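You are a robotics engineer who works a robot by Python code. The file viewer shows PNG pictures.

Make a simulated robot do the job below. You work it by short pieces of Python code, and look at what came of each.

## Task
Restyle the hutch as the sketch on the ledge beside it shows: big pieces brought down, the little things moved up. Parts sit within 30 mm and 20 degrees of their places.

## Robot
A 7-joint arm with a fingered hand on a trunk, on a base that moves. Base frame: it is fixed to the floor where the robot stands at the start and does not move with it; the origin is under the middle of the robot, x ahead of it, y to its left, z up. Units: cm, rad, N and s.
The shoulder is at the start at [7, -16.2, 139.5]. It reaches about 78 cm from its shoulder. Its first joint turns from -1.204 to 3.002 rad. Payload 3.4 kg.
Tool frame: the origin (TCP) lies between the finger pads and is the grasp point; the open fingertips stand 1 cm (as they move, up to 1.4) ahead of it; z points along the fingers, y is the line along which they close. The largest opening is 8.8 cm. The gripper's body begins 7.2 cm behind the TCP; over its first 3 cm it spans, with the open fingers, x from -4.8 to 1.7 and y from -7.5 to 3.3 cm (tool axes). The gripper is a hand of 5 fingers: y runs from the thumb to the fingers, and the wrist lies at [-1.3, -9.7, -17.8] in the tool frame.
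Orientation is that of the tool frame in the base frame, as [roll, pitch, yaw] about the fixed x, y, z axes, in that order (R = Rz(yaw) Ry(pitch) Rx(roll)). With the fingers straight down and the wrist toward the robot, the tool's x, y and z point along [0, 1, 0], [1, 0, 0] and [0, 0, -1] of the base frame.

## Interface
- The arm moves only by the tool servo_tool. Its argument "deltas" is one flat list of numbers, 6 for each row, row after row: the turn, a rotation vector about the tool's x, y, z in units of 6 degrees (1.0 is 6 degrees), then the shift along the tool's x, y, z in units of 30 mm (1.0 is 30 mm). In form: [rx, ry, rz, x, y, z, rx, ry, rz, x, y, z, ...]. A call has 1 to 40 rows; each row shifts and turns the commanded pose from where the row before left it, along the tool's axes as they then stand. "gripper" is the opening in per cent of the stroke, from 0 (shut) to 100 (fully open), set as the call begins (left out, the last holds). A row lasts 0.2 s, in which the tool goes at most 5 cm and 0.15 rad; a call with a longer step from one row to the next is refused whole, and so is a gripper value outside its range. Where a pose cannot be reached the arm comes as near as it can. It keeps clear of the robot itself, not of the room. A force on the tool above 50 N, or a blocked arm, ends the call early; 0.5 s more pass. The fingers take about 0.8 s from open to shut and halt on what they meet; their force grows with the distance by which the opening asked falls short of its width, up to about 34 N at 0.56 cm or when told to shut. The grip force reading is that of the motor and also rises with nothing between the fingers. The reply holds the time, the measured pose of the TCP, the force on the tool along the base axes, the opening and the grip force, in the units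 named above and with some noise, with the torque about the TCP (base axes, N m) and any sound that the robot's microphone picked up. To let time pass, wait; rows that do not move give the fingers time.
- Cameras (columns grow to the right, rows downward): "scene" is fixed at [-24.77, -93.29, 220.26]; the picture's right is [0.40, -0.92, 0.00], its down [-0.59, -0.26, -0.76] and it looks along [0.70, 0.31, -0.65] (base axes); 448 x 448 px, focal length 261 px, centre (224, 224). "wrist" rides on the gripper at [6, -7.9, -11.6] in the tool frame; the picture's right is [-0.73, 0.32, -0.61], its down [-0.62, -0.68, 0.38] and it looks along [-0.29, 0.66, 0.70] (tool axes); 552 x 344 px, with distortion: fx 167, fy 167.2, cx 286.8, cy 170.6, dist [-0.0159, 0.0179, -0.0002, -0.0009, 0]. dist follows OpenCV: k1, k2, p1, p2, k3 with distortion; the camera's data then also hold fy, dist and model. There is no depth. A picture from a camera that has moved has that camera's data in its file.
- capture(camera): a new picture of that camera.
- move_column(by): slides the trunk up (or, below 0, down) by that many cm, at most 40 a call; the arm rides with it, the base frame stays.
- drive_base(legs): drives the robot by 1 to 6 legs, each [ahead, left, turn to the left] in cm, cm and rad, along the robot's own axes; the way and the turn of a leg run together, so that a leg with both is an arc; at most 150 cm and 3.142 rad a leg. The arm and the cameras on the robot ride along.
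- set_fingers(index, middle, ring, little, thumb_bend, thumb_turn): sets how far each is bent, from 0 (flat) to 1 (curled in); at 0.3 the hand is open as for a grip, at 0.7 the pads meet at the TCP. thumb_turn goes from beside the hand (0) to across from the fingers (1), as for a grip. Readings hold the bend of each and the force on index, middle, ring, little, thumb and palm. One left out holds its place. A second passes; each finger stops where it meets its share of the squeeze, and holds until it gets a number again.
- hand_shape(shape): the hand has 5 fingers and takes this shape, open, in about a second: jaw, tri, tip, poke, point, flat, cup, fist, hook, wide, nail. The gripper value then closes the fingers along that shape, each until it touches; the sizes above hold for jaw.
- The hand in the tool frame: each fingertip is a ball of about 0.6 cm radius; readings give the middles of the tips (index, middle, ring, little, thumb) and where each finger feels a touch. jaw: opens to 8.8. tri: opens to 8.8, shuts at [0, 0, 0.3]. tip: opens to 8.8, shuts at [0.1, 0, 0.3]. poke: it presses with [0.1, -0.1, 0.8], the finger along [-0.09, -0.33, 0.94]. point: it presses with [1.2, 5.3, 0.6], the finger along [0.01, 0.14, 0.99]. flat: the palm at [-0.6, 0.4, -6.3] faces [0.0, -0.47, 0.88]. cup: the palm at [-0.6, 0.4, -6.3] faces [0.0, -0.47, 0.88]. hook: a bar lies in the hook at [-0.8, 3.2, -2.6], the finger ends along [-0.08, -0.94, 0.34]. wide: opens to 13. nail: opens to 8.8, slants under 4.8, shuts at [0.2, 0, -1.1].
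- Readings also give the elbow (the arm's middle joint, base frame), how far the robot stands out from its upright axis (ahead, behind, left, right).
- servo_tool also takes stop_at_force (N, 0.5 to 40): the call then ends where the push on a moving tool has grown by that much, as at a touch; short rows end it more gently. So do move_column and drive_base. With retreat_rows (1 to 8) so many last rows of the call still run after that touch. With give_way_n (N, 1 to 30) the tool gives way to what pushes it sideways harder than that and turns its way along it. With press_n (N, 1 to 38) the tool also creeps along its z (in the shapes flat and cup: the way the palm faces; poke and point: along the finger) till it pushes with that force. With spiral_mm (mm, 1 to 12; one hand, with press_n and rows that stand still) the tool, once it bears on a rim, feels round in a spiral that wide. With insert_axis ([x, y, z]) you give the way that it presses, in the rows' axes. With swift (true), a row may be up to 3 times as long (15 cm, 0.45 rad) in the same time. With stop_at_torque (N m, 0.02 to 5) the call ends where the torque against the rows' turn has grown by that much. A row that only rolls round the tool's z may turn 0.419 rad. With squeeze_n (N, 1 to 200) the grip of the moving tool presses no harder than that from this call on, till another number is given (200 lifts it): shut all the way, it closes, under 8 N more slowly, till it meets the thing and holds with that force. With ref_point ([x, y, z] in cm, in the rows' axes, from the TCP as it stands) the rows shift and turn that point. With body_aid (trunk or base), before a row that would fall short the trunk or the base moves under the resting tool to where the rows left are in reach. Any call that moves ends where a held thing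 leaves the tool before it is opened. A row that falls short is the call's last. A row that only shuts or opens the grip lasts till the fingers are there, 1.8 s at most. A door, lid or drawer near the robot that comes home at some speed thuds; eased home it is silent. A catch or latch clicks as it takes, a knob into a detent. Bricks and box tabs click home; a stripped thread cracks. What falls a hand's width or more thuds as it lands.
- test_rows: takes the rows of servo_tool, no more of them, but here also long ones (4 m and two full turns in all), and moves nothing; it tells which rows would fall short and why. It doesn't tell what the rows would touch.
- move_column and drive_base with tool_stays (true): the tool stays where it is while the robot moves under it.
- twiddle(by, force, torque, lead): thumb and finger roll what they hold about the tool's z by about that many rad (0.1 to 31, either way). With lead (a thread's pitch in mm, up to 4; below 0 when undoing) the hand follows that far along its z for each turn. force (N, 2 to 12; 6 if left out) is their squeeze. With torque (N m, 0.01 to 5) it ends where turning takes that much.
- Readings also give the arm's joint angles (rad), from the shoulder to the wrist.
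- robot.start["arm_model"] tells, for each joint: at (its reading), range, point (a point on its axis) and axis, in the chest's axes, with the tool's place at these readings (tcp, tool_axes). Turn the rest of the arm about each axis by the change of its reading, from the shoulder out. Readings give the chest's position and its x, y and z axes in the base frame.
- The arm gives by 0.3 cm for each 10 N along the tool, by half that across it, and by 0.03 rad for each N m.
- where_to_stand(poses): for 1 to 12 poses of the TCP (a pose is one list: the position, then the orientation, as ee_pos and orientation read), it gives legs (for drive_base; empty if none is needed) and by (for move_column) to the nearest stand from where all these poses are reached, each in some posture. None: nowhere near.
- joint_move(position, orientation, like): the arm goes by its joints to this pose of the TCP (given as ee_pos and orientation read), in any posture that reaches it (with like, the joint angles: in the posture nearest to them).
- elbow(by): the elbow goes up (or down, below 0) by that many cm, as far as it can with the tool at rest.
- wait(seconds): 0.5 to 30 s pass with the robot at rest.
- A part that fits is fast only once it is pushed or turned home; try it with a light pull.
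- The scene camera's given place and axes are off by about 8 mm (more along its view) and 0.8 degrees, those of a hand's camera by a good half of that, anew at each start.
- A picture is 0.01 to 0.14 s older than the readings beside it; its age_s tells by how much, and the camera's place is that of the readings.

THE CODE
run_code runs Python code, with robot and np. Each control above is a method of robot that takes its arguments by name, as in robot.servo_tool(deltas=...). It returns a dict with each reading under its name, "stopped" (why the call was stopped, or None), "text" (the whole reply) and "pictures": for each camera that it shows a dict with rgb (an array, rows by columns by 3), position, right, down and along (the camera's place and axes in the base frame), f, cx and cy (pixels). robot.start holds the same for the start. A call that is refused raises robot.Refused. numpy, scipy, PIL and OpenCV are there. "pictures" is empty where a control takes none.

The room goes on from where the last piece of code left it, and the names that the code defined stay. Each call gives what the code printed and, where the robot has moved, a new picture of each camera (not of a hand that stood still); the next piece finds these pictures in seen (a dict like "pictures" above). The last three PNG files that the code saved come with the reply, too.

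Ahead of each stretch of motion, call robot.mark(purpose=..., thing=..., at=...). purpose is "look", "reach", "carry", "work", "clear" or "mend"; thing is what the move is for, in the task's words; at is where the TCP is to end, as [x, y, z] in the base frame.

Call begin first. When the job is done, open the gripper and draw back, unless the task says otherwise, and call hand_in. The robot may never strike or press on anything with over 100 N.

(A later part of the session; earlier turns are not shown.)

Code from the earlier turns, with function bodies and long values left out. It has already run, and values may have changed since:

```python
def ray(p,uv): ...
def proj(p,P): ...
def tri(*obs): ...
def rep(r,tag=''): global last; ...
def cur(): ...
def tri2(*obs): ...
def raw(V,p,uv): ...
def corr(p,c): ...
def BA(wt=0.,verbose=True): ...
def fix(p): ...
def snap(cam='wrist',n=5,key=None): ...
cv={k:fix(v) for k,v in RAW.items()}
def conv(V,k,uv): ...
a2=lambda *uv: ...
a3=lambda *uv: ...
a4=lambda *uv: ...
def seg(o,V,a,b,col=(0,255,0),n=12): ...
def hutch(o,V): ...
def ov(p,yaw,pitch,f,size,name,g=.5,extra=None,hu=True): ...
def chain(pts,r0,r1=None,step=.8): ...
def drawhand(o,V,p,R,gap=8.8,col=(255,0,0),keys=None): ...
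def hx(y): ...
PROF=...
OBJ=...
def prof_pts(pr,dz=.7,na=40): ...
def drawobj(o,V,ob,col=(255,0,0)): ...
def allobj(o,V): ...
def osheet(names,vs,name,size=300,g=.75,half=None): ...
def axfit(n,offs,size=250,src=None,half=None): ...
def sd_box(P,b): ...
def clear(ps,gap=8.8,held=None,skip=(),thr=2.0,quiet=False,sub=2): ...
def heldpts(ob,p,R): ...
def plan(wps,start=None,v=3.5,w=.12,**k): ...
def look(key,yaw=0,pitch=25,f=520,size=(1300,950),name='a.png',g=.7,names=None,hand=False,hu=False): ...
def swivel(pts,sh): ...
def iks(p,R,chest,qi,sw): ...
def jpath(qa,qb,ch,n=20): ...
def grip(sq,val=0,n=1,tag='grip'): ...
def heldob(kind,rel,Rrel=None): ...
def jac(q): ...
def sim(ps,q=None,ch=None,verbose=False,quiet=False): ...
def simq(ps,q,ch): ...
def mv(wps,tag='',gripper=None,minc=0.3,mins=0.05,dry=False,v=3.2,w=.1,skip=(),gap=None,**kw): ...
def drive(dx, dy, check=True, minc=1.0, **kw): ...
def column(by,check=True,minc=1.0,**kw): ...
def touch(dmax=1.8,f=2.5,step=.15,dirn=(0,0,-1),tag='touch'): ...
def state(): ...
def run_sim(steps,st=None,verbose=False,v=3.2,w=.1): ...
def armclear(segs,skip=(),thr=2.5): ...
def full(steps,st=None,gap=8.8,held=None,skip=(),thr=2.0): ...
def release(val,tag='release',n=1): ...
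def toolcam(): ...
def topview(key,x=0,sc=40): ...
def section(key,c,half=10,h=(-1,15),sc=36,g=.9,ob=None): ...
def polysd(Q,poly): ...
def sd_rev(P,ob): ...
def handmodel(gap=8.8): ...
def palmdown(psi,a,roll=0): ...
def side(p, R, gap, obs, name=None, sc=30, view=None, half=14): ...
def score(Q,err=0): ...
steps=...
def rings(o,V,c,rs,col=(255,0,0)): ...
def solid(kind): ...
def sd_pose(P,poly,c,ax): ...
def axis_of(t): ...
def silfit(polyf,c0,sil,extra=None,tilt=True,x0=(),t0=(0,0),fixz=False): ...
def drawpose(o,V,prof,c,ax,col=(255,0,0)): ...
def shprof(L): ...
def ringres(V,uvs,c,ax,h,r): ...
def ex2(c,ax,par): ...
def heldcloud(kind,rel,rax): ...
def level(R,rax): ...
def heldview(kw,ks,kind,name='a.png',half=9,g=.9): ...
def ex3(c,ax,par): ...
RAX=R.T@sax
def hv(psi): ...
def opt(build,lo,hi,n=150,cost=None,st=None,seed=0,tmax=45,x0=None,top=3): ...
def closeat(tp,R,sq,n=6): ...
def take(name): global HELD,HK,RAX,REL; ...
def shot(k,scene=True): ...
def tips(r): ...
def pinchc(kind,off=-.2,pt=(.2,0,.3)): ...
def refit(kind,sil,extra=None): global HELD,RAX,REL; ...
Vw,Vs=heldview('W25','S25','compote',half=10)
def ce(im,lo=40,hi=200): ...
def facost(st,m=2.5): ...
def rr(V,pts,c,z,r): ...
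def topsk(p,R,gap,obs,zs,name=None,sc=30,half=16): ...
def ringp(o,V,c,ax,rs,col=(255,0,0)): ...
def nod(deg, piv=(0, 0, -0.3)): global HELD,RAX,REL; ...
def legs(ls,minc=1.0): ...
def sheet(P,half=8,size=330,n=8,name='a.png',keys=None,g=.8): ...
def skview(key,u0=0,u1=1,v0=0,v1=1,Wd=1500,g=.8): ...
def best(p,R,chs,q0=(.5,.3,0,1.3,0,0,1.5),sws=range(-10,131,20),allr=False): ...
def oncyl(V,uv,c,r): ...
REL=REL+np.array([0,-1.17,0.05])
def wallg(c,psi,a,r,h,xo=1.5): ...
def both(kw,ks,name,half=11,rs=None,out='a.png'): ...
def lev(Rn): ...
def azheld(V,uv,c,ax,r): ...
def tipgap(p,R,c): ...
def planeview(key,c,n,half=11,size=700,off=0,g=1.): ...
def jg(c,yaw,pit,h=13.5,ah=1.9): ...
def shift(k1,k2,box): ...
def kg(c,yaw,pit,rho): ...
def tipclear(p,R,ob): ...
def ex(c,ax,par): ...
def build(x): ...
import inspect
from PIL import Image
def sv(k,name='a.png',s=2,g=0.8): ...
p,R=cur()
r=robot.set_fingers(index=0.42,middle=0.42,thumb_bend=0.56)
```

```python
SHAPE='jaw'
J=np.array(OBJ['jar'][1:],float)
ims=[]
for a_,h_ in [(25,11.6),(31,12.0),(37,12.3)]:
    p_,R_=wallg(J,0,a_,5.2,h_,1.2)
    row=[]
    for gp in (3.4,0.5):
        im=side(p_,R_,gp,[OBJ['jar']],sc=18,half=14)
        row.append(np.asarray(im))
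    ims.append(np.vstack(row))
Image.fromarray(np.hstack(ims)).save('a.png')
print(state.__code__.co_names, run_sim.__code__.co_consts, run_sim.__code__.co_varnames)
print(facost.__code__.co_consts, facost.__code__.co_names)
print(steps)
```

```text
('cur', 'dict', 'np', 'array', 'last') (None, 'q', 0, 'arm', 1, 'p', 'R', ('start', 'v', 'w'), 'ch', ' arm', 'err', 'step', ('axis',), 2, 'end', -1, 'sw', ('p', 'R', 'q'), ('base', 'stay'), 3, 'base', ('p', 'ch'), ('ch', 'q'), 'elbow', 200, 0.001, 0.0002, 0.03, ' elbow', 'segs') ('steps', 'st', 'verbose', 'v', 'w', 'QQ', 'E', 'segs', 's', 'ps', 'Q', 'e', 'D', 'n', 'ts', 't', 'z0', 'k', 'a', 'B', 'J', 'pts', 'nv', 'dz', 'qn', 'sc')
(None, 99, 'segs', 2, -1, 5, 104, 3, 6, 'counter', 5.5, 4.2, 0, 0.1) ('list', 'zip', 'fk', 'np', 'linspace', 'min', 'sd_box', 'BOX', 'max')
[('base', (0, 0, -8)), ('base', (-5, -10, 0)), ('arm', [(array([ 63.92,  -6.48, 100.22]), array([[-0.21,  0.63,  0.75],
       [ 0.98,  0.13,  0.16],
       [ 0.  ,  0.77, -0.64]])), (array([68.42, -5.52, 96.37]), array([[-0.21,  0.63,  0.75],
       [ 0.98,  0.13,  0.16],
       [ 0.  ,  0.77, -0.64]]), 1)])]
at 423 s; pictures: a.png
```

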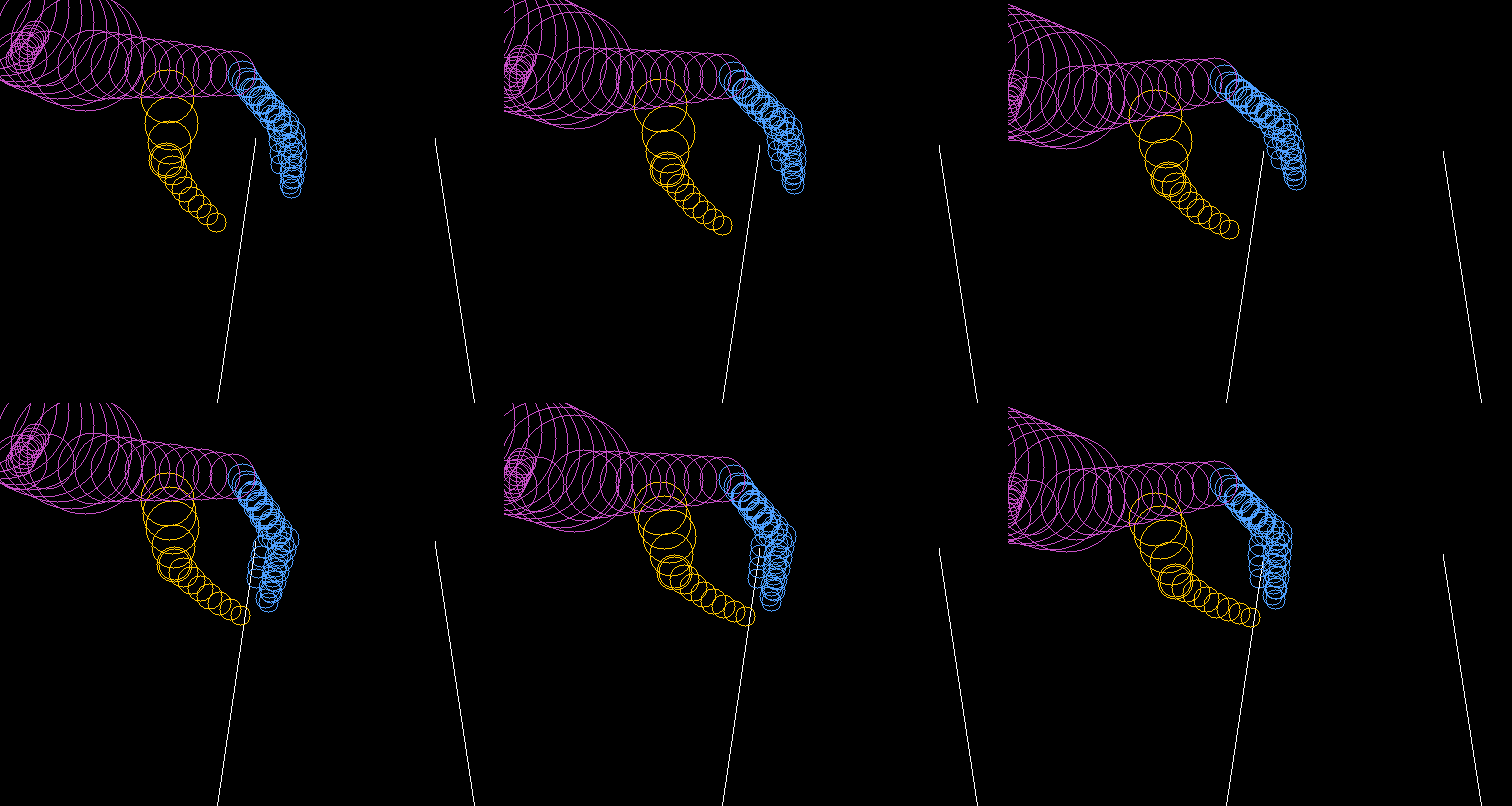

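```python
OBJ['lid']=('lid',70.6,-7.2,97.7)
p0,R0=cur()
TJ=np.array([73.0,13.2,86.2])
def build(x,verbose=False):
    bx,by,psi,a,el,psi2,bx2,by2,dz2=x
    g,Rg=wallg(J,psi,a,5.3,11.6,1.2)
    up=g+np.array([0,0,5.0])-0.8*hv(psi)*0
    out=np.array([52+0*bx,-8,108.])
    S=[('arm',[(p0-R0[:,2]*5+[0,0,1],R0),(out,palmdown(psi,50))]),
       ('base',(bx,by,36)),('elbow',el),
       ('arm',[(np.array([54,g[1]-(g[0]-54)*np.tan(np.radians(psi)),up[2]]),Rg),(up,Rg),(g,Rg,1)])]
    l=g+[0,0,1.2]
    o=np.array([45,l[1]-2,l[2]])
    g2,R2=wallg(TJ,psi2,a,5.3,11.6,1.2)
    S+=[('arm',[(l,Rg,1),(o,Rg),(o+[0,0,-61.55-dz2],R2)]),('base',(bx2,by2,dz2)),
        ('arm',[(np.array([56,g2[1]-1.2-(g2[0]-56)*np.tan(np.radians(psi2))*0,g2[2]+1.2]),R2),(g2+[0,0,1.2],R2),(g2,R2,1)])]
    return S
res=opt(build,[-8,-10,-10,27,0,-10,-5,8,-60],[4,8,25,33,25,20,8,22,-36],n=120,tmax=60)
```

```text
0.116 [ -5.8  -2.4  10.7  29.    3.5  10.7  -1.8  11.7 -52. ] 0.12 {'lim': 0.12, 'j': 6.0, 'sig': 5.11, 'j2': 1.47, 'j6': -0.5, 'j4': 0.78, 'step': 0.21} [ 1.83  0.45 -1.48  1.02  1.15 -0.82  0.55]
0.11 [ -2.7  -0.4   6.6  29.2   5.7   8.1  -2.5  11.5 -56.4] 0.11 {'lim': 0.11, 'j': 4.0, 'sig': 6.59, 'j2': 1.44, 'j6': -0.5, 'j4': 1.06, 'step': 0.22} [ 2.02  0.51 -1.68  1.12  1.26 -0.83  0.66]
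0.099 [ -3.1  -0.7  11.   29.3   3.7  10.4  -3.2   8.  -54.1] 0.1 {'lim': 0.13, 'j': 6.0, 'sig': 6.2, 'j2': 1.47, 'j6': -0.5, 'j4': 1.0, 'step': 0.23} [ 1.91  0.44 -1.56  1.08  1.15 -0.84  0.66]
120 tries
at 423 s; pictures: none, as the robot has not moved
```

```python
x=[-3.3,-1,8,29.5,5,8,-2,12,-52]
S=build(x)
full(S[:4],gap=3.4,skip=('jar','lid'))
print('----')
o=run_sim(S,state(),True)
```

```text
arm {'lim': 0.12, 'j': 4.0, 'sig': 6.77, 'j2': 1.37, 'j6': -0.5, 'j4': 1.66, 'step': 0.09} err 0 step 0.09 end [ 0.78  1.37 -0.57  2.39  0.35 -0.87  1.19] sw 76
 elbow [ 1.81  1.45 -1.7   2.39  0.22 -0.81  1.45] sw 88
 arm {'lim': 0.12, 'j': 4.0, 'sig': 6.77, 'j2': 1.45, 'j6': -0.81, 'j4': 1.02, 'step': 0.22} err 0 step 0.22 end [ 2.1   0.65 -1.58  1.19  1.34 -0.95  0.51] sw 87
score 0.11 {'lim': 0.12, 'j': 4.0, 'sig': 6.77, 'j2': 1.45, 'j6': -0.5, 'j4': 1.02, 'step': 0.22}
clear(15 rows): [(1.7, 'o:stand', 'palm', 0)]
clear(14 rows): []
clear(18 rows): [(1.5, 'head', 'palm', 10)]
forearm: []
----
 arm {'lim': 0.12, 'j': 4.0, 'sig': 6.77, 'j2': 1.37, 'j6': -0.5, 'j4': 1.66, 'step': 0.09} err 0 step 0.09 end [ 0.78  1.37 -0.57  2.39  0.35 -0.87  1.19] sw 76
 elbow [ 1.81  1.45 -1.7   2.39  0.22 -0.81  1.45] sw 88
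 arm {'lim': 0.12, 'j': 4.0, 'sig': 6.77, 'j2': 1.45, 'j6': -0.81, 'j4': 1.02, 'step': 0.22} err 0 step 0.22 end [ 2.1   0.65 -1.58  1.19  1.34 -0.95  0.51] sw 87
 arm {'lim': 0.14, 'j': 6.0, 'sig': 7.43, 'j2': 1.26, 'j6': -0.95, 'j4': 1.18, 'step': 0.16} err 0 step 0.16 end [ 2.22  1.26 -1.6   2.28  1.17 -1.18  1.01] sw 80
 arm {'lim': 0.23, 'j': 6.0, 'sig': 6.91, 'j2': 1.26, 'j6': -0.8, 'j4': 1.22, 'step': 0.16} err 0 step 0.16 end [ 1.94  0.55 -1.68  1.23  1.12 -0.8   0.79] sw 96
at 423 s; pictures: none, as the robot has not moved
```

```python
def build(x,verbose=False):
    psi,a,el,ox,oy,oz,oa=x
    g,Rg=wallg(J,psi,a,5.3,11.6,1.2)
    up=g+np.array([0,0,4.8])
    out=np.array([ox,oy,oz])
    S=[('arm',[(p0-R0[:,2]*5+[0,0,1],R0),(out,palmdown(psi+10,oa))]),
       ('base',(0,0,36)),('elbow',el),
       ('arm',[(np.array([55,g[1]-(g[0]-55)*np.tan(np.radians(psi))-2,up[2]]),Rg),(up,Rg),(g,Rg,1)])]
    l=g+[0,0,1.2]
    o=np.array([54,l[1]-2,l[2]])
    S+=[('arm',[(l,Rg,1),(o,Rg)])]
    return S
res=opt(build,[-5,27,0,50,-22,104,35],[25,33,20,55,-5,112,70],n=120,tmax=50)
```

```text
0.2 [  8.9  31.5   6.1  52.8  -5.  108.1  35.8] 0.2 {'lim': 0.29, 'j': 4.0, 'sig': 6.86, 'j2': 1.34, 'j6': -0.5, 'j4': 1.27, 'step': 0.13} [ 2.41  1.06 -1.71  1.84  1.37 -1.08  0.76]
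0.2 [  5.3  31.1   6.3  51.4  -5.  108.4  36.5] 0.2 {'lim': 0.2, 'j': 4.0, 'sig': 7.65, 'j2': 1.36, 'j6': -0.5, 'j4': 1.28, 'step': 0.13} [ 2.39  1.03 -1.68  1.86  1.31 -1.16  0.84]
0.199 [  5.4  30.5   8.2  51.8  -5.  110.6  36.3] 0.2 {'lim': 0.24, 'j': 4.0, 'sig': 7.34, 'j2': 1.33, 'j6': -0.5, 'j4': 1.26, 'step': 0.13} [ 2.59  1.   -1.95  1.85  1.39 -1.04  0.86]
120 tries
at 423 s; pictures: none, as the robot has not moved
```

```python
x=[8,30.5,7,52.8,-5,109,38]
S=build(x)
full(S[:4],gap=3.4,skip=('jar',))
robot.mark(purpose='clear',thing='jar lid',at=[52.8,-5,109])
r=mv(S[0][1],'back',skip=('lid',),gap=3.8,minc=0.2)
shot(96); sv('W96')
```

```text
arm {'lim': 0.27, 'j': 4.0, 'sig': 7.58, 'j2': 1.28, 'j6': -0.5, 'j4': 1.66, 'step': 0.12} err 0 step 0.12 end [ 1.2   1.28 -0.82  2.24  0.91 -0.9   0.8 ] sw 72
 elbow [ 2.19  1.33 -1.95  2.24  0.8  -0.67  1.07] sw 89
 arm {'lim': 0.27, 'j': 4.0, 'sig': 6.73, 'j2': 1.33, 'j6': -0.67, 'j4': 1.25, 'step': 0.14} err 0 step 0.14 end [ 2.3   0.75 -1.88  1.39  1.43 -0.84  0.65] sw 98
score 0.19 {'lim': 0.27, 'j': 4.0, 'sig': 6.73, 'j2': 1.35, 'j6': -0.5, 'j4': 1.25, 'step': 0.14}
clear(16 rows): [(0.3, 'o:lid', 'fing', 0), (1.7, 'o:stand', 'palm', 0)]
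clear(14 rows): []
clear(17 rows): [(1.8, 'head', 'palm', 9)]
forearm: []
clear(16 rows): []
  joints 0.21 {'lim': 0.27, 'j': 4.0, 'sig': 7.58, 'j2': 1.28, 'j6': -0.5, 'j4': 1.66, 'step': 0.12} step 0.12
back t 427.0 pos [52.69, -5.06, 108.92] F [0.1, 0.4, 0.2] M [0.0, -0.02, -0.01] gap 4.32 ff [0.0, 0.0, 0.0, 0.1, 0.1, 0.0] q [1.162, 1.292, -0.78, 2.251, 0.902, -0.894, 0.794] elb [19.37, -29.88, 107.1] base [1.31, 15.36, 0.006] chz 109.33
at 427 s; pictures: scene, wrist, a.png
```

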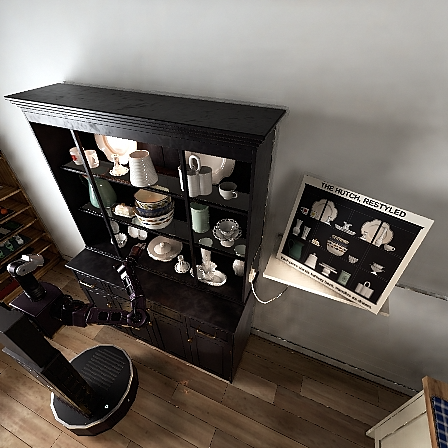

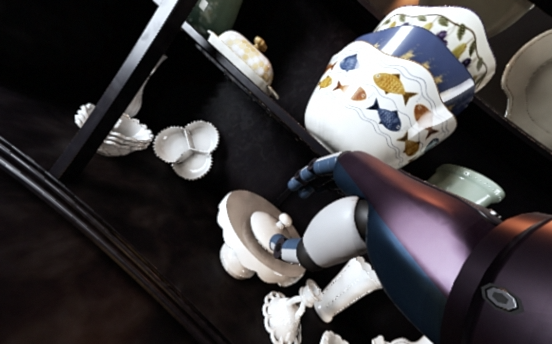

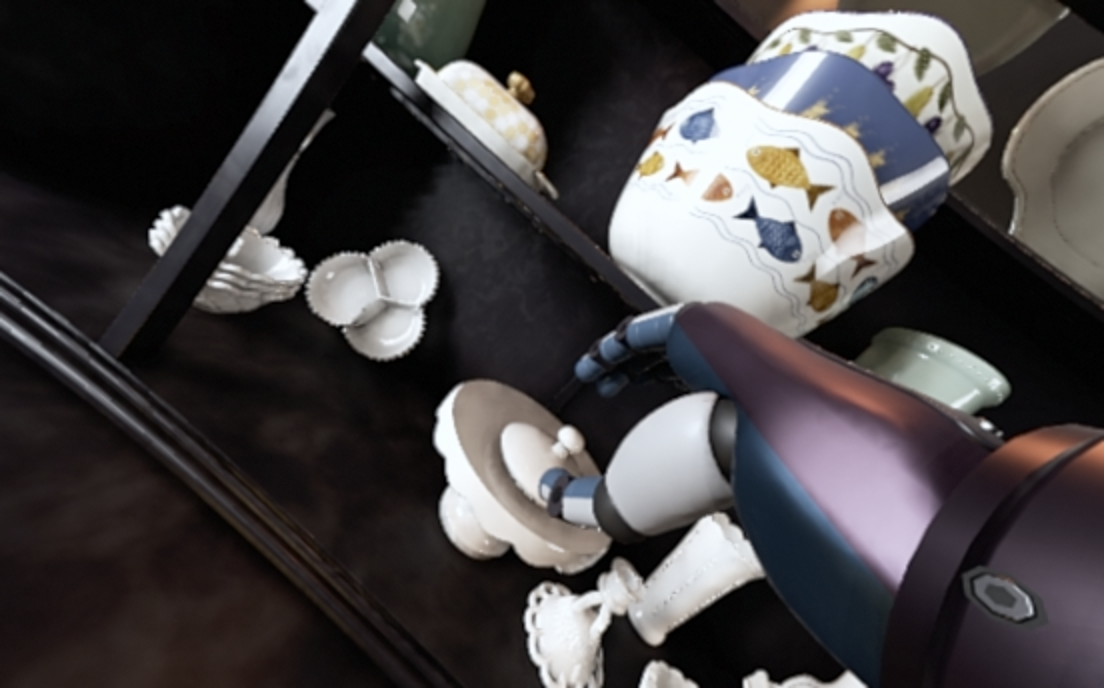

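```python
kn=tri((cv['W95'],(605/2,428/2)),(cv['W96'],(570/2,438/2)));print('knob',kn)
g,Rg=wallg(J,8,30.5,5.3,11.6,1.2)
robot.mark(purpose='reach',thing='lidded jar',at=[float(v) for v in g])
r=robot.hand_shape(shape='jaw');rep(r,'jaw')
r=column(35.9)
if r['stopped'] is None:
    r=robot.elbow(by=7);rep(r,'elbow')
    S=build(x)
    r=mv(S[3][1][:1],'pre',gripper=38)
    shot(97); both('W97','S97','jar',half=13)
```

```text
knob (array([ 70.26,  -8.21, 101.97]), [0.1, 0.1])
jaw t 427.9 pos [52.7, -5.05, 108.92] F [0.9, 0.3, -0.8] M [0.04, 0.01, 0.0] gap 8.16 ff [0.0, 0.1, 0.0, 0.0, 0.1, 0.0] q [1.161, 1.292, -0.78, 2.251, 0.902, -0.894, 0.794] elb [19.37, -29.88, 107.1] base [1.31, 15.36, 0.006] chz 109.33  
clear(19 rows): []
column t 433.3 pos [52.72, -5.1, 144.78] F [0.0, 0.3, 0.6] M [0.02, 0.03, -0.02] gap 8.0 ff [0.1, 0.1, 0.0, 0.0, 0.0, 0.0] q [1.187, 1.297, -0.812, 2.251, 0.901, -0.887, 0.803] elb [19.32, -29.84, 143.02] base [1.31, 15.36, 0.006] chz 144.98  
elbow t 435.3 pos [52.72, -5.08, 144.83] F [-0.1, 0.5, 0.7] M [-0.01, 0.02, -0.02] gap 8.0 ff [0.0, 0.1, 0.1, 0.0, 0.0, 0.1] q [2.206, 1.347, -1.974, 2.253, 0.789, -0.67, 1.073] elb [17.05, -30.57, 150.2] base [1.31, 15.35, 0.006] chz 145.14  
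clear(8 rows): []
  joints 0.19 {'lim': 0.26, 'j': 4.0, 'sig': 6.66, 'j2': 1.35, 'j6': -0.67, 'j4': 1.66, 'step': 0.14} step 0.14
pre t 438.1 pos [55.3, -7.63, 164.02] F [-0.6, -0.3, -0.1] M [0.04, 0.01, 0.01] gap 3.47 ff [0.0, 0.1, 0.1, 0.0, 0.0, 0.0] q [2.541, 0.976, -1.843, 1.651, 1.517, -1.068, 0.623] elb [20.41, -24.79, 161.11] base [1.31, 15.36, 0.006] chz 145.12
at 438 s; pictures: scene, wrist, a.png
```

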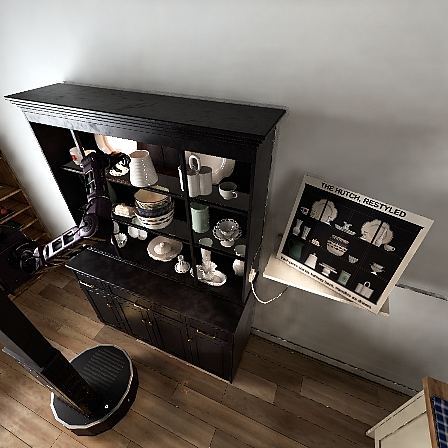

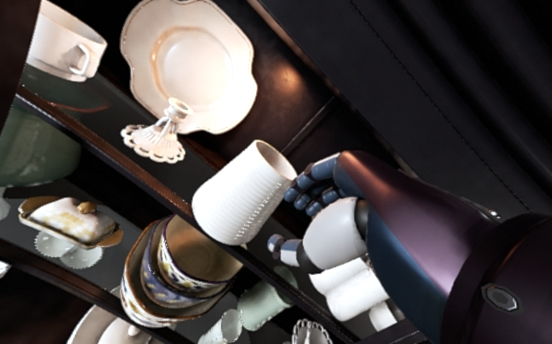

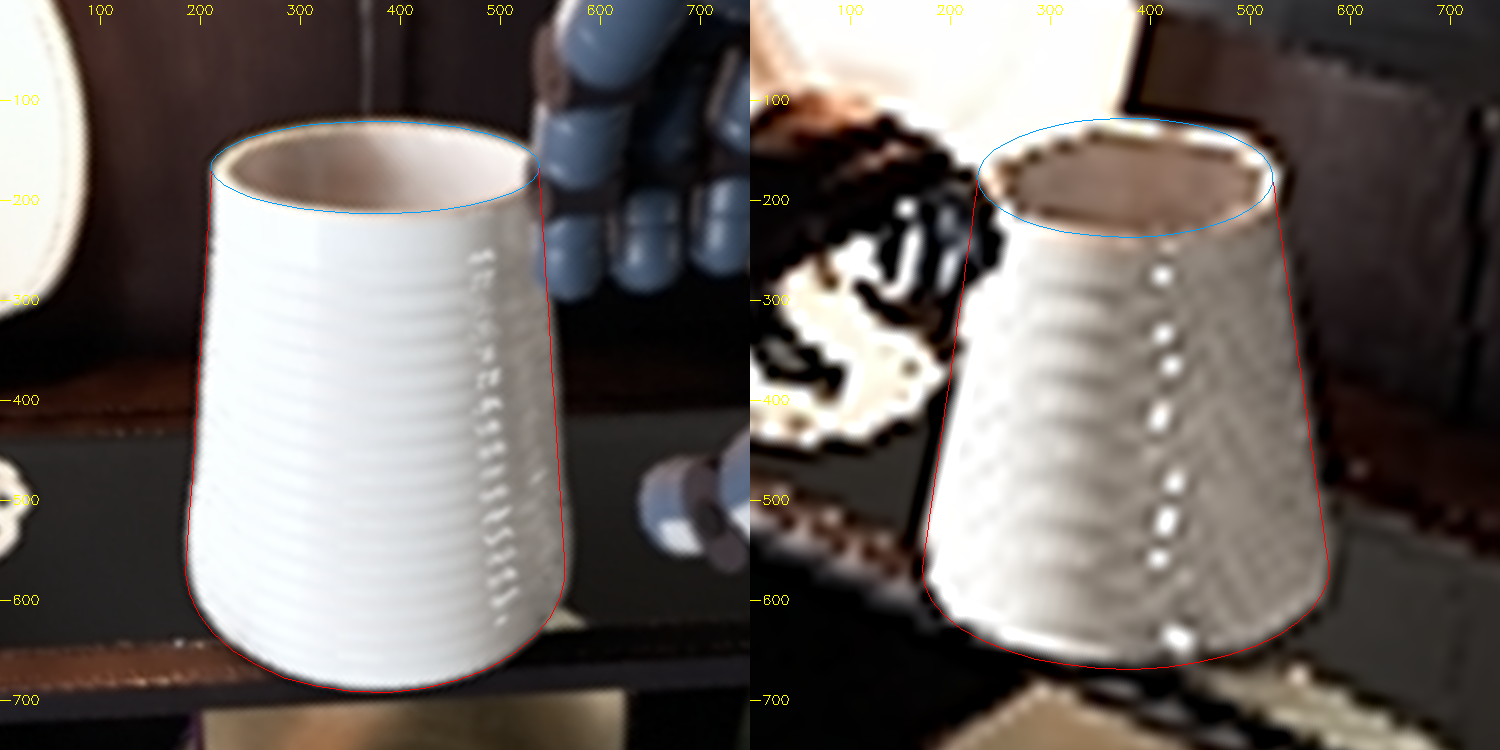

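```python
OBJ['lid']=('lid',70.3,-8.2,97.95)
T=np.array(last['fingertips']);print(T)
def wallclear(p,R,T,c,prof,th=0.5,rad=0.62):
    W=p+T@R.T; out=[]
    hs=np.array([a for a,b in prof]);rs=np.array([b for a,b in prof])
    hh=np.linspace(hs[0],hs[-1],200); rr=np.interp(hh,hs,rs)-th/2
    for w in W:
        r_=np.hypot(*(w[:2]-c[:2]));h_=w[2]-c[2]
        out.append(np.hypot(rr-r_,hh-h_).min()-th/2-rad)
    return np.array(out)
for xo in (1.2,1.5):
  for dh,dr in [(4.8,-0.8),(3,-0.8),(2,-0.8),(1,-0.6),(0,-0.3),(0,0)]:
    p_,R_=wallg(J,8,30.5,5.3+dr,11.6+dh,xo)
    print(xo,dh,dr,wallclear(p_,R_,T,J,PROF['jarb']))
```

```text
[[ 0.52  2.34  0.32]
 [-0.92  2.35  0.39]
 [-2.31  2.32  0.01]
 [-3.43  2.5  -1.02]
 [ 0.02 -2.29  0.16]]
1.2 4.8 -0.8 [2.02 2.4  2.32 2.76 0.89]
1.2 3 -0.8 [1.04 1.61 1.26 1.12 0.64]
1.2 2 -0.8 [1.03 1.62 1.16 0.42 0.49]
1.2 1 -0.6 [1.01 1.57 1.11 0.1  0.54]
1.2 0 -0.3 [0.91 1.42 0.98 0.01 0.68]
1.2 0 0 [ 0.65  1.13  0.7  -0.24  0.98]
1.5 4.8 -0.8 [1.9  2.36 2.39 2.81 0.95]
1.5 3 -0.8 [0.85 1.56 1.36 1.23 0.7 ]
1.5 2 -0.8 [0.84 1.57 1.26 0.58 0.55]
1.5 1 -0.6 [0.84 1.52 1.21 0.27 0.6 ]
1.5 0 -0.3 [0.75 1.38 1.07 0.16 0.74]
1.5 0 0 [ 0.5   1.09  0.78 -0.1   1.03]
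at 438 s; pictures: none, as the robot has not moved
```

```python
u,Rg=wallg(J,8,30.5,4.6,16.2,1.5)
m_,_=wallg(J,8,30.5,4.6,13.6,1.5)
g,_=wallg(J,8,30.5,5.05,11.7,1.5)
robot.mark(purpose='reach',thing='lidded jar',at=[float(v) for v in g])
r=mv([(u,Rg),(m_,Rg,1.3),(g,Rg,1)],'astride',gripper=44,skip=('jar',),stop_at_force=None) if False else mv([(u,Rg),(m_,Rg,1.3),(g,Rg,1)],'astride',gripper=44,skip=('jar',))
tips(r)
shot(98); both('W98','S98','jar',half=13)
```

```text
clear(10 rows): []
  joints 0.21 {'lim': 0.35, 'j': 6.0, 'sig': 7.23, 'j2': 0.98, 'j6': -0.84, 'j4': 1.24, 'step': 0.12} step 0.12
astride t 440.6 pos [65.55, -3.74, 159.62] F [1.7, 0.6, 1.7] M [-0.09, -0.02, 0.01] gap 3.93 ff [0.1, 0.0, 0.0, 2.3, 0.0, 0.0] q [2.307, 0.75, -1.874, 1.388, 1.422, -0.853, 0.649] elb [27.33, -19.89, 160.97] base [1.32, 15.36, 0.006] chz 145.08  
   [[0.54, 2.41, 0.27], [-0.87, 2.5, 0.38], [-2.28, 2.62, -0.01], [-3.53, 2.91, -1.09], [0.03, -2.63, 0.2]] [None, None, None, [-3.95, 2.75, -2.09], None] mean None gf 0.1
at 441 s; pictures: scene, wrist, a.png
```

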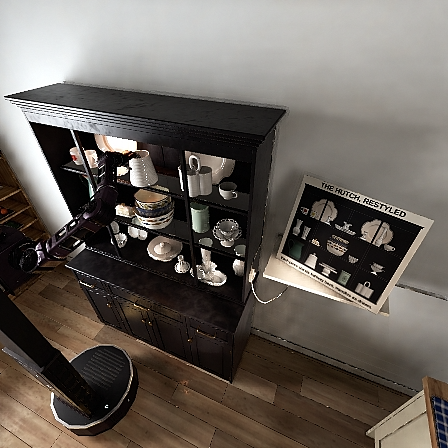

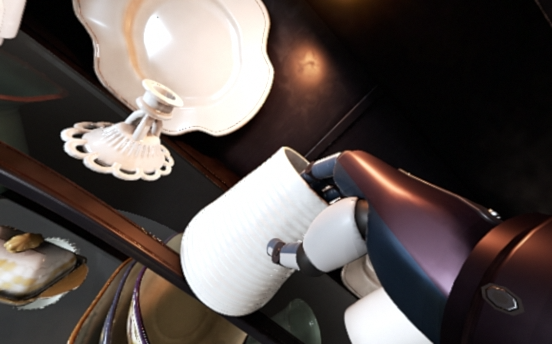

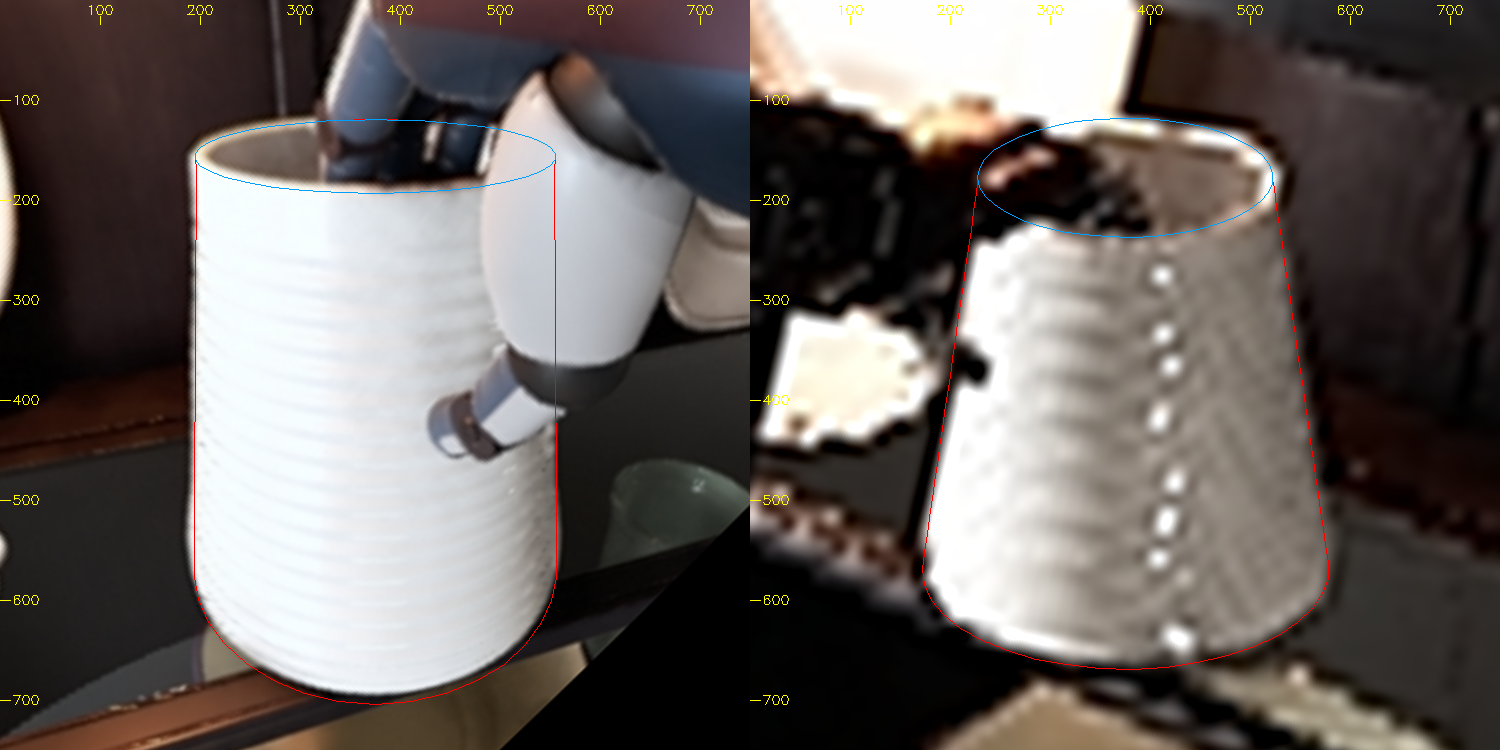

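```python
p,R=cur()
r=closeat(p+0.3*hv(8),R,34,n=6)
tips(r)
shot(99); both('W99','S99','jar',half=13)
```

```text
close t 443.2 pos [65.96, -3.81, 159.6] F [-0.7, 0.2, 0.6] M [0.04, 0.52, -0.01] gap 1.03 ff [12.1, 7.2, 2.1, 2.4, 21.6, 0.0] q [2.302, 0.737, -1.869, 1.36, 1.447, -0.866, 0.627] elb [27.83, -19.56, 160.91] base [1.31, 15.35, 0.006] chz 145.08  
   [[0.36, 0.97, 0.03], [-0.95, 0.3, 0.41], [-2.12, 0.69, -0.03], [-3.52, 2.47, -1.1], [0.19, -0.89, -0.03]] [[0.86, 2.46, -2.45], [-0.91, 0.0, 0.12], [-2.42, 0.36, -0.31], [-3.96, 2.49, -2.42], [-0.07, -0.83, 0.45]] [0.33, 0.45, 0.73] 25.2
   [[0.36, 0.97, 0.03], [-0.95, 0.3, 0.41], [-2.12, 0.69, -0.03], [-3.52, 2.47, -1.1], [0.19, -0.89, -0.03]] [[0.86, 2.46, -2.45], [-0.91, 0.0, 0.12], [-2.42, 0.36, -0.31], [-3.96, 2.49, -2.42], [-0.07, -0.83, 0.45]] mean [0.33, 0.45, 0.73] gf 25.2
at 443 s; pictures: scene, wrist, a.png
```

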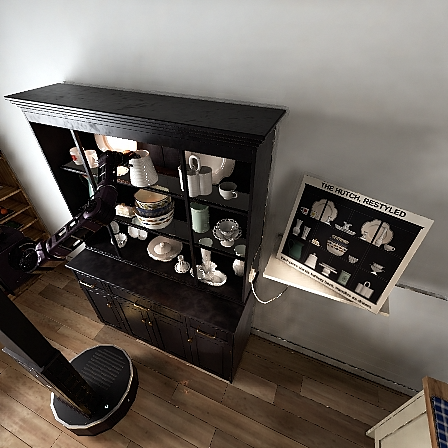

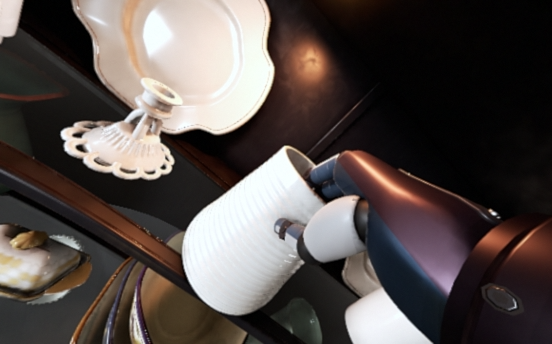

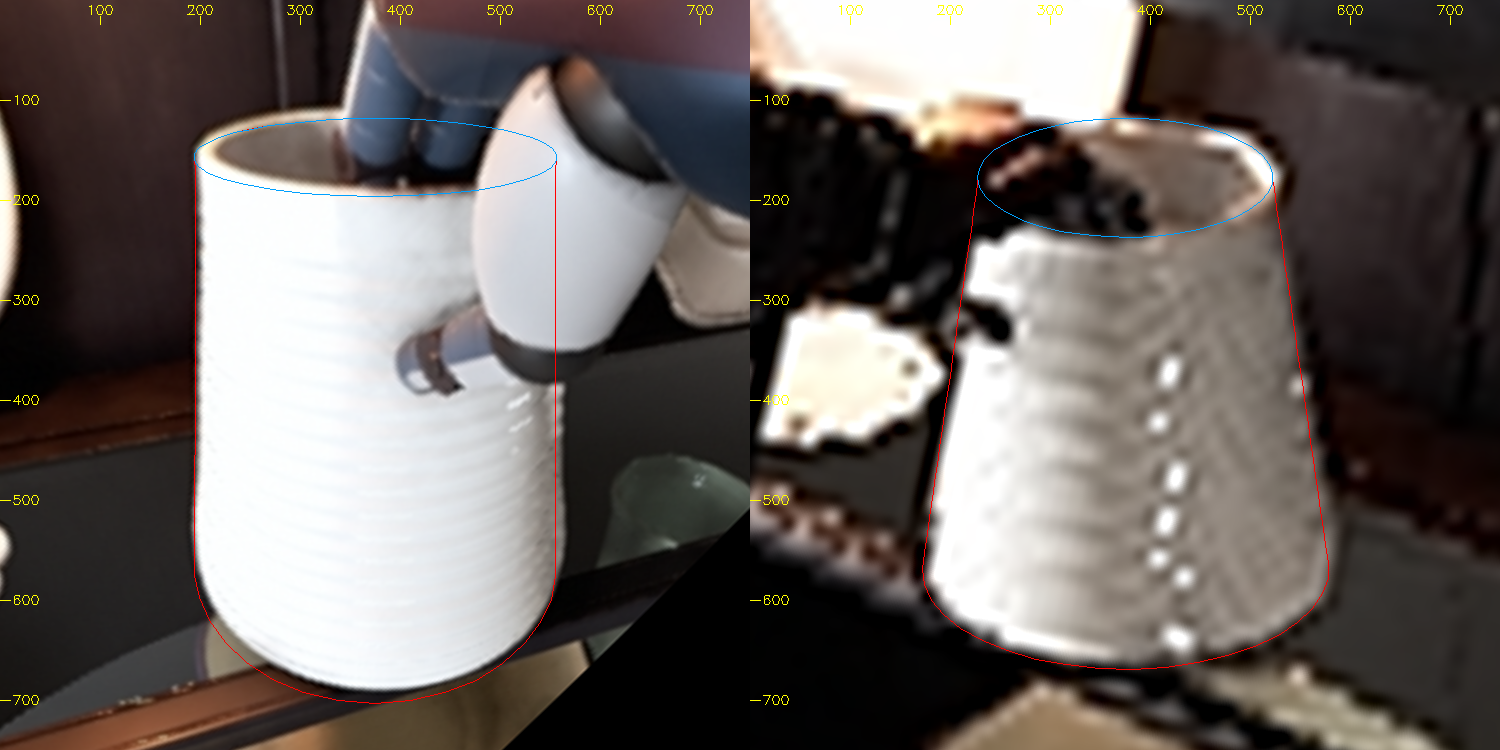

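```python
OBJ['jar']=('jarb',71.3,-4.6,147.75)
take('jar'); print(HK)
p,R=cur()
robot.mark(purpose='carry',thing='lidded jar',at=[67.9,14.5,98])
r=mv([(p+[0,0,1.5],R,0.4),(p+[0,0,1.5],R)],'lift',minc=-1)
tips(r)
shot(100); heldview('W100','S100','jarb',half=13)
```

```text
jarb
clear(6 rows): [(-0.0, 'top', 'HELD', 0)]
  joints 0.32 {'lim': 0.53, 'j': 6.0, 'sig': 7.45, 'j2': 0.74, 'j6': -0.86, 'j4': 1.3, 'step': 0.01} step 0.01
lift t 445.7 pos [65.95, -3.86, 160.97] F [0.6, -0.2, -7.7] M [0.07, 0.46, 0.0] gap 0.35 ff [16.7, 10.9, 3.1, 2.0, 29.2, 0.0] q [2.316, 0.726, -1.85, 1.337, 1.457, -0.885, 0.609] elb [27.53, -19.41, 161.37] base [1.31, 15.36, 0.006] chz 145.01  
   [[0.59, 0.82, 0.16], [-0.89, -0.03, 0.35], [-2.32, 0.44, -0.07], [-3.51, 1.77, -1.12], [0.28, -0.76, 0.08]] [[0.96, 2.09, -2.37], [-0.83, -0.31, 0.19], [-2.34, 0.02, -0.29], [-4.1, 2.09, -2.56], [0.11, -0.57, 0.37]] mean None gf 34.1
held base [ 71.43  -4.6  149.18] axis [-0.01 -0.    1.  ]
at 446 s; pictures: scene, wrist, a.png
```

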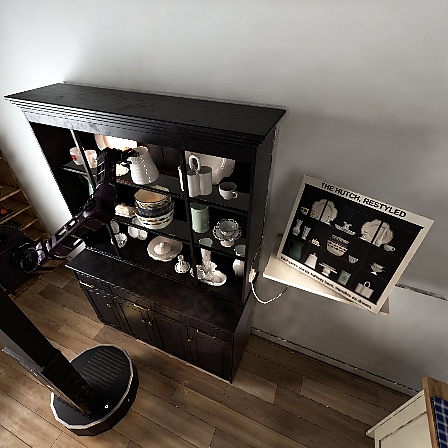

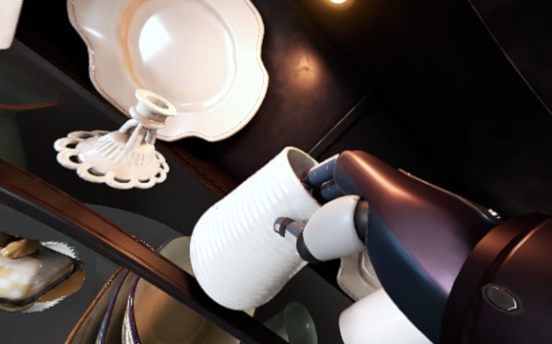

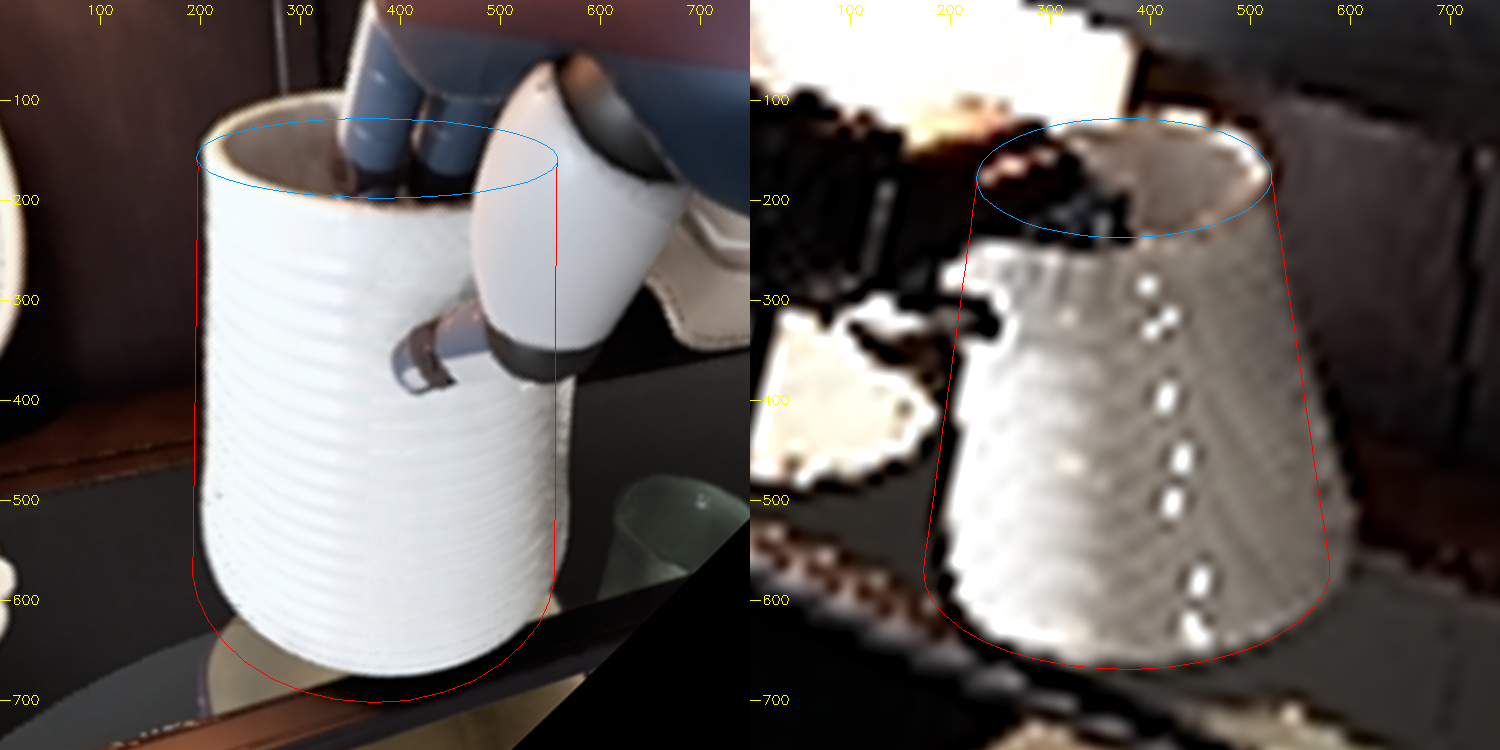

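```python
sil=[(Vw,[(203,170),(203,300),(202,450),(203,540),(230,612),(300,660),(390,677),(470,660),(540,612),(571,400),(568,520),(250,107),(320,90)],1.0)]
print(refit('jarb',sil))
heldview('W100','S100','jarb',half=13)
print(REL,RAX)
p,R=cur()
Rl=lev(R);print(Rl, R.T@np.array([0,0,1]))
```

```text
fit c [ 33.45 -36.8   87.17] axis [0.12 0.27 0.95] tilt 342.7 par [] rms 0.04
None
held base [ 33.45 -36.8   87.17] axis [0.12 0.27 0.95]
[-28.18 -68.91  45.22] [ 0.25  0.61 -0.75]
[[-0.15  0.79  0.6 ]
 [ 0.95 -0.04  0.29]
 [ 0.25  0.61 -0.75]] [ 0.    0.5  -0.86]
at 446 s; pictures: a.png
```

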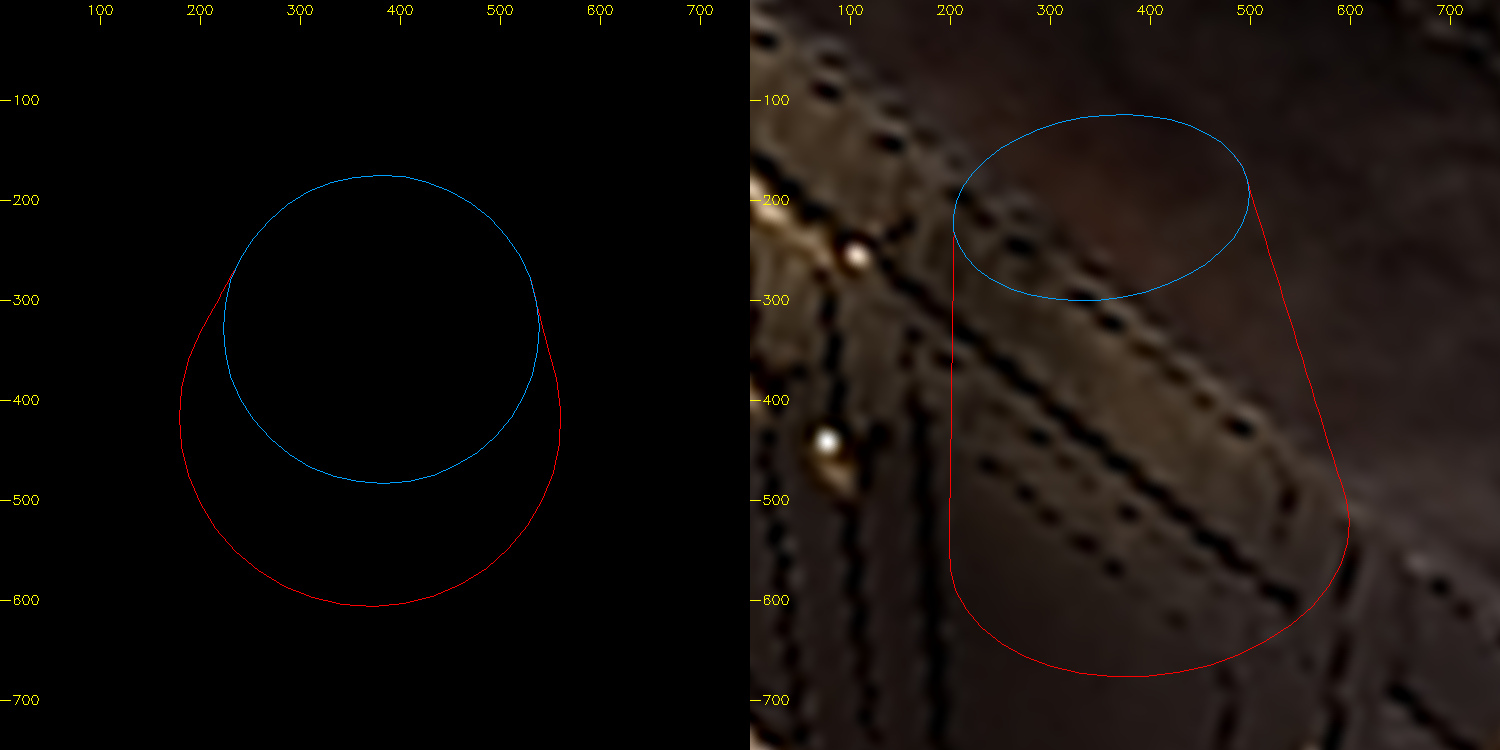

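```python
p,R=cur()
REL=R.T@(np.array([71.43,-4.6,149.18])-p); RAX=R.T@np.array([-0.01,0,1.0]);RAX/=np.linalg.norm(RAX)
o_=heldview('W100','S100','jarb',half=13); print(type(o_),len(o_))
Vw,Vs=o_
sil=[(Vw,[(203,170),(203,300),(202,450),(203,540),(230,612),(300,660),(390,677),(470,660),(540,612),(571,400),(568,520),(250,107),(320,90)],1.0)]
refit('jarb',sil)
Vw,Vs=heldview('W100','S100','jarb',half=13)
print(REL,RAX)
```

```text
held base [ 71.43  -4.6  149.18] axis [-0.01  0.    1.  ]
<class 'list'> 2
fit c [ 71.63  -5.1  150.01] axis [-0.03  0.01  1.  ] tilt 1.7 par [] rms 0.04
held base [ 71.63  -5.1  150.01] axis [-0.03  0.01  1.  ]
[-2.01 -0.82 12.21] [ 0.02  0.48 -0.87]
at 446 s; pictures: a.png
```

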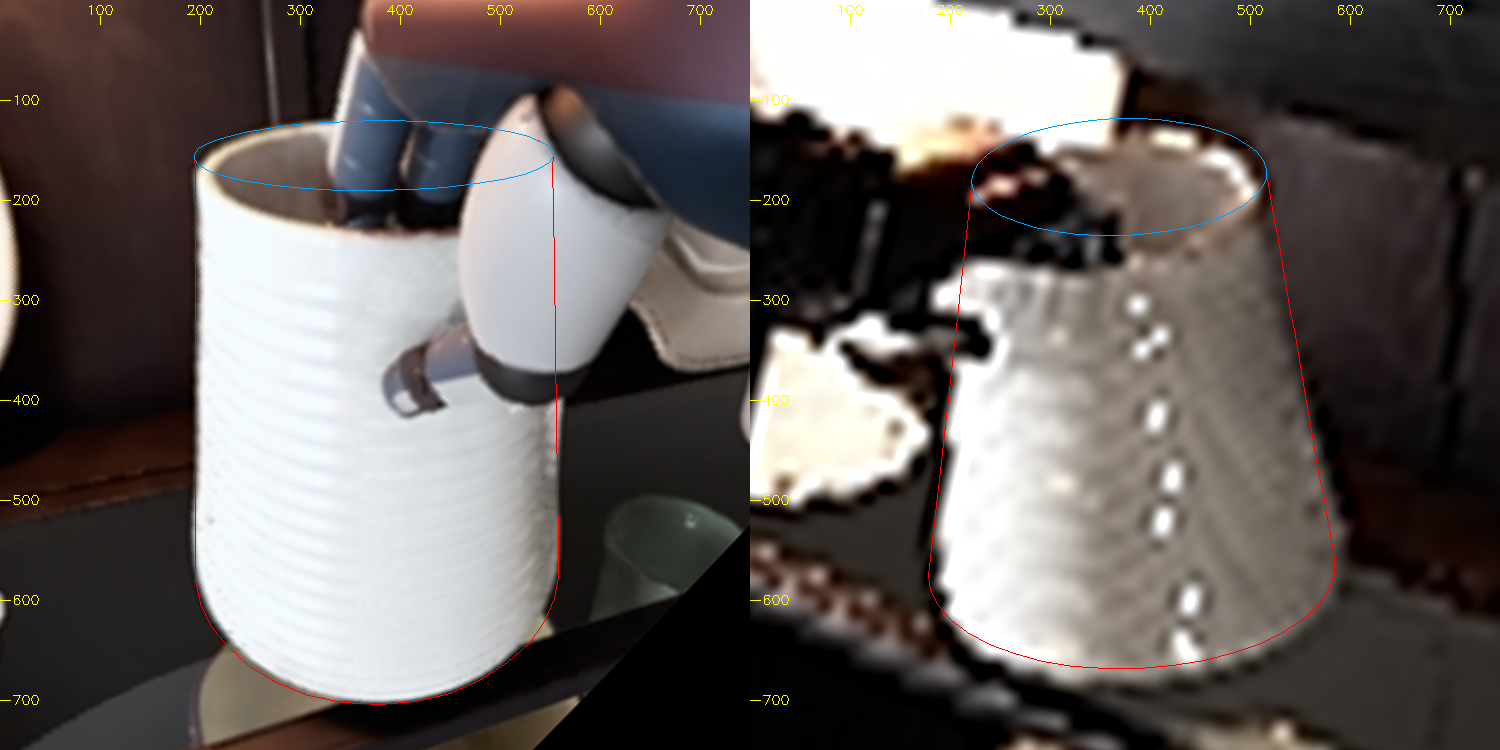

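```python
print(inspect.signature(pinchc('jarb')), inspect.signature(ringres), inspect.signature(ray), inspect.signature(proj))
def ringc(*specs):
    def ex(c,ax,*a):
        out=[]
        e1=np.cross(ax,[0,1,0]);e1/=np.linalg.norm(e1);e2=np.cross(ax,e1)
        t=np.linspace(0,2*np.pi,720)
        for V,uvs,r_,h_,w in specs:
            P=c+ax*h_+r_*(np.outer(np.cos(t),e1)+np.outer(np.sin(t),e2))-np.array(V['position'])
            for uv in uvs:
                d=ray(V,uv); d=np.array(d[1] if isinstance(d,tuple) else d);d=d/np.linalg.norm(d)
                out.append(w*np.linalg.norm(np.cross(P,d),axis=1).min())
        return out
    return ex
sil=[(Vw,[(196,200),(196,330),(195,450),(195,560),(222,635),(295,685),(380,702),(470,682),(530,635),(562,420),(559,540)],1.0)]
ex_=ringc((Vw,[(196,178),(230,208),(300,230),(380,238),(450,234),(230,141),(300,123)],5.0,15.1,1.0))
refit('jarb',sil,ex_)
Vw,Vs=heldview('W100','S100','jarb',half=13)
print(REL,RAX)
```

```text
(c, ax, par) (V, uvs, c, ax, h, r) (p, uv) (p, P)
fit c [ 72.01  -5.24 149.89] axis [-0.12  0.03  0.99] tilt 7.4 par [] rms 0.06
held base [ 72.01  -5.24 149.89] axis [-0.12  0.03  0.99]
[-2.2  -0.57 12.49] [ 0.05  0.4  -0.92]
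at 446 s; pictures: a.png
```

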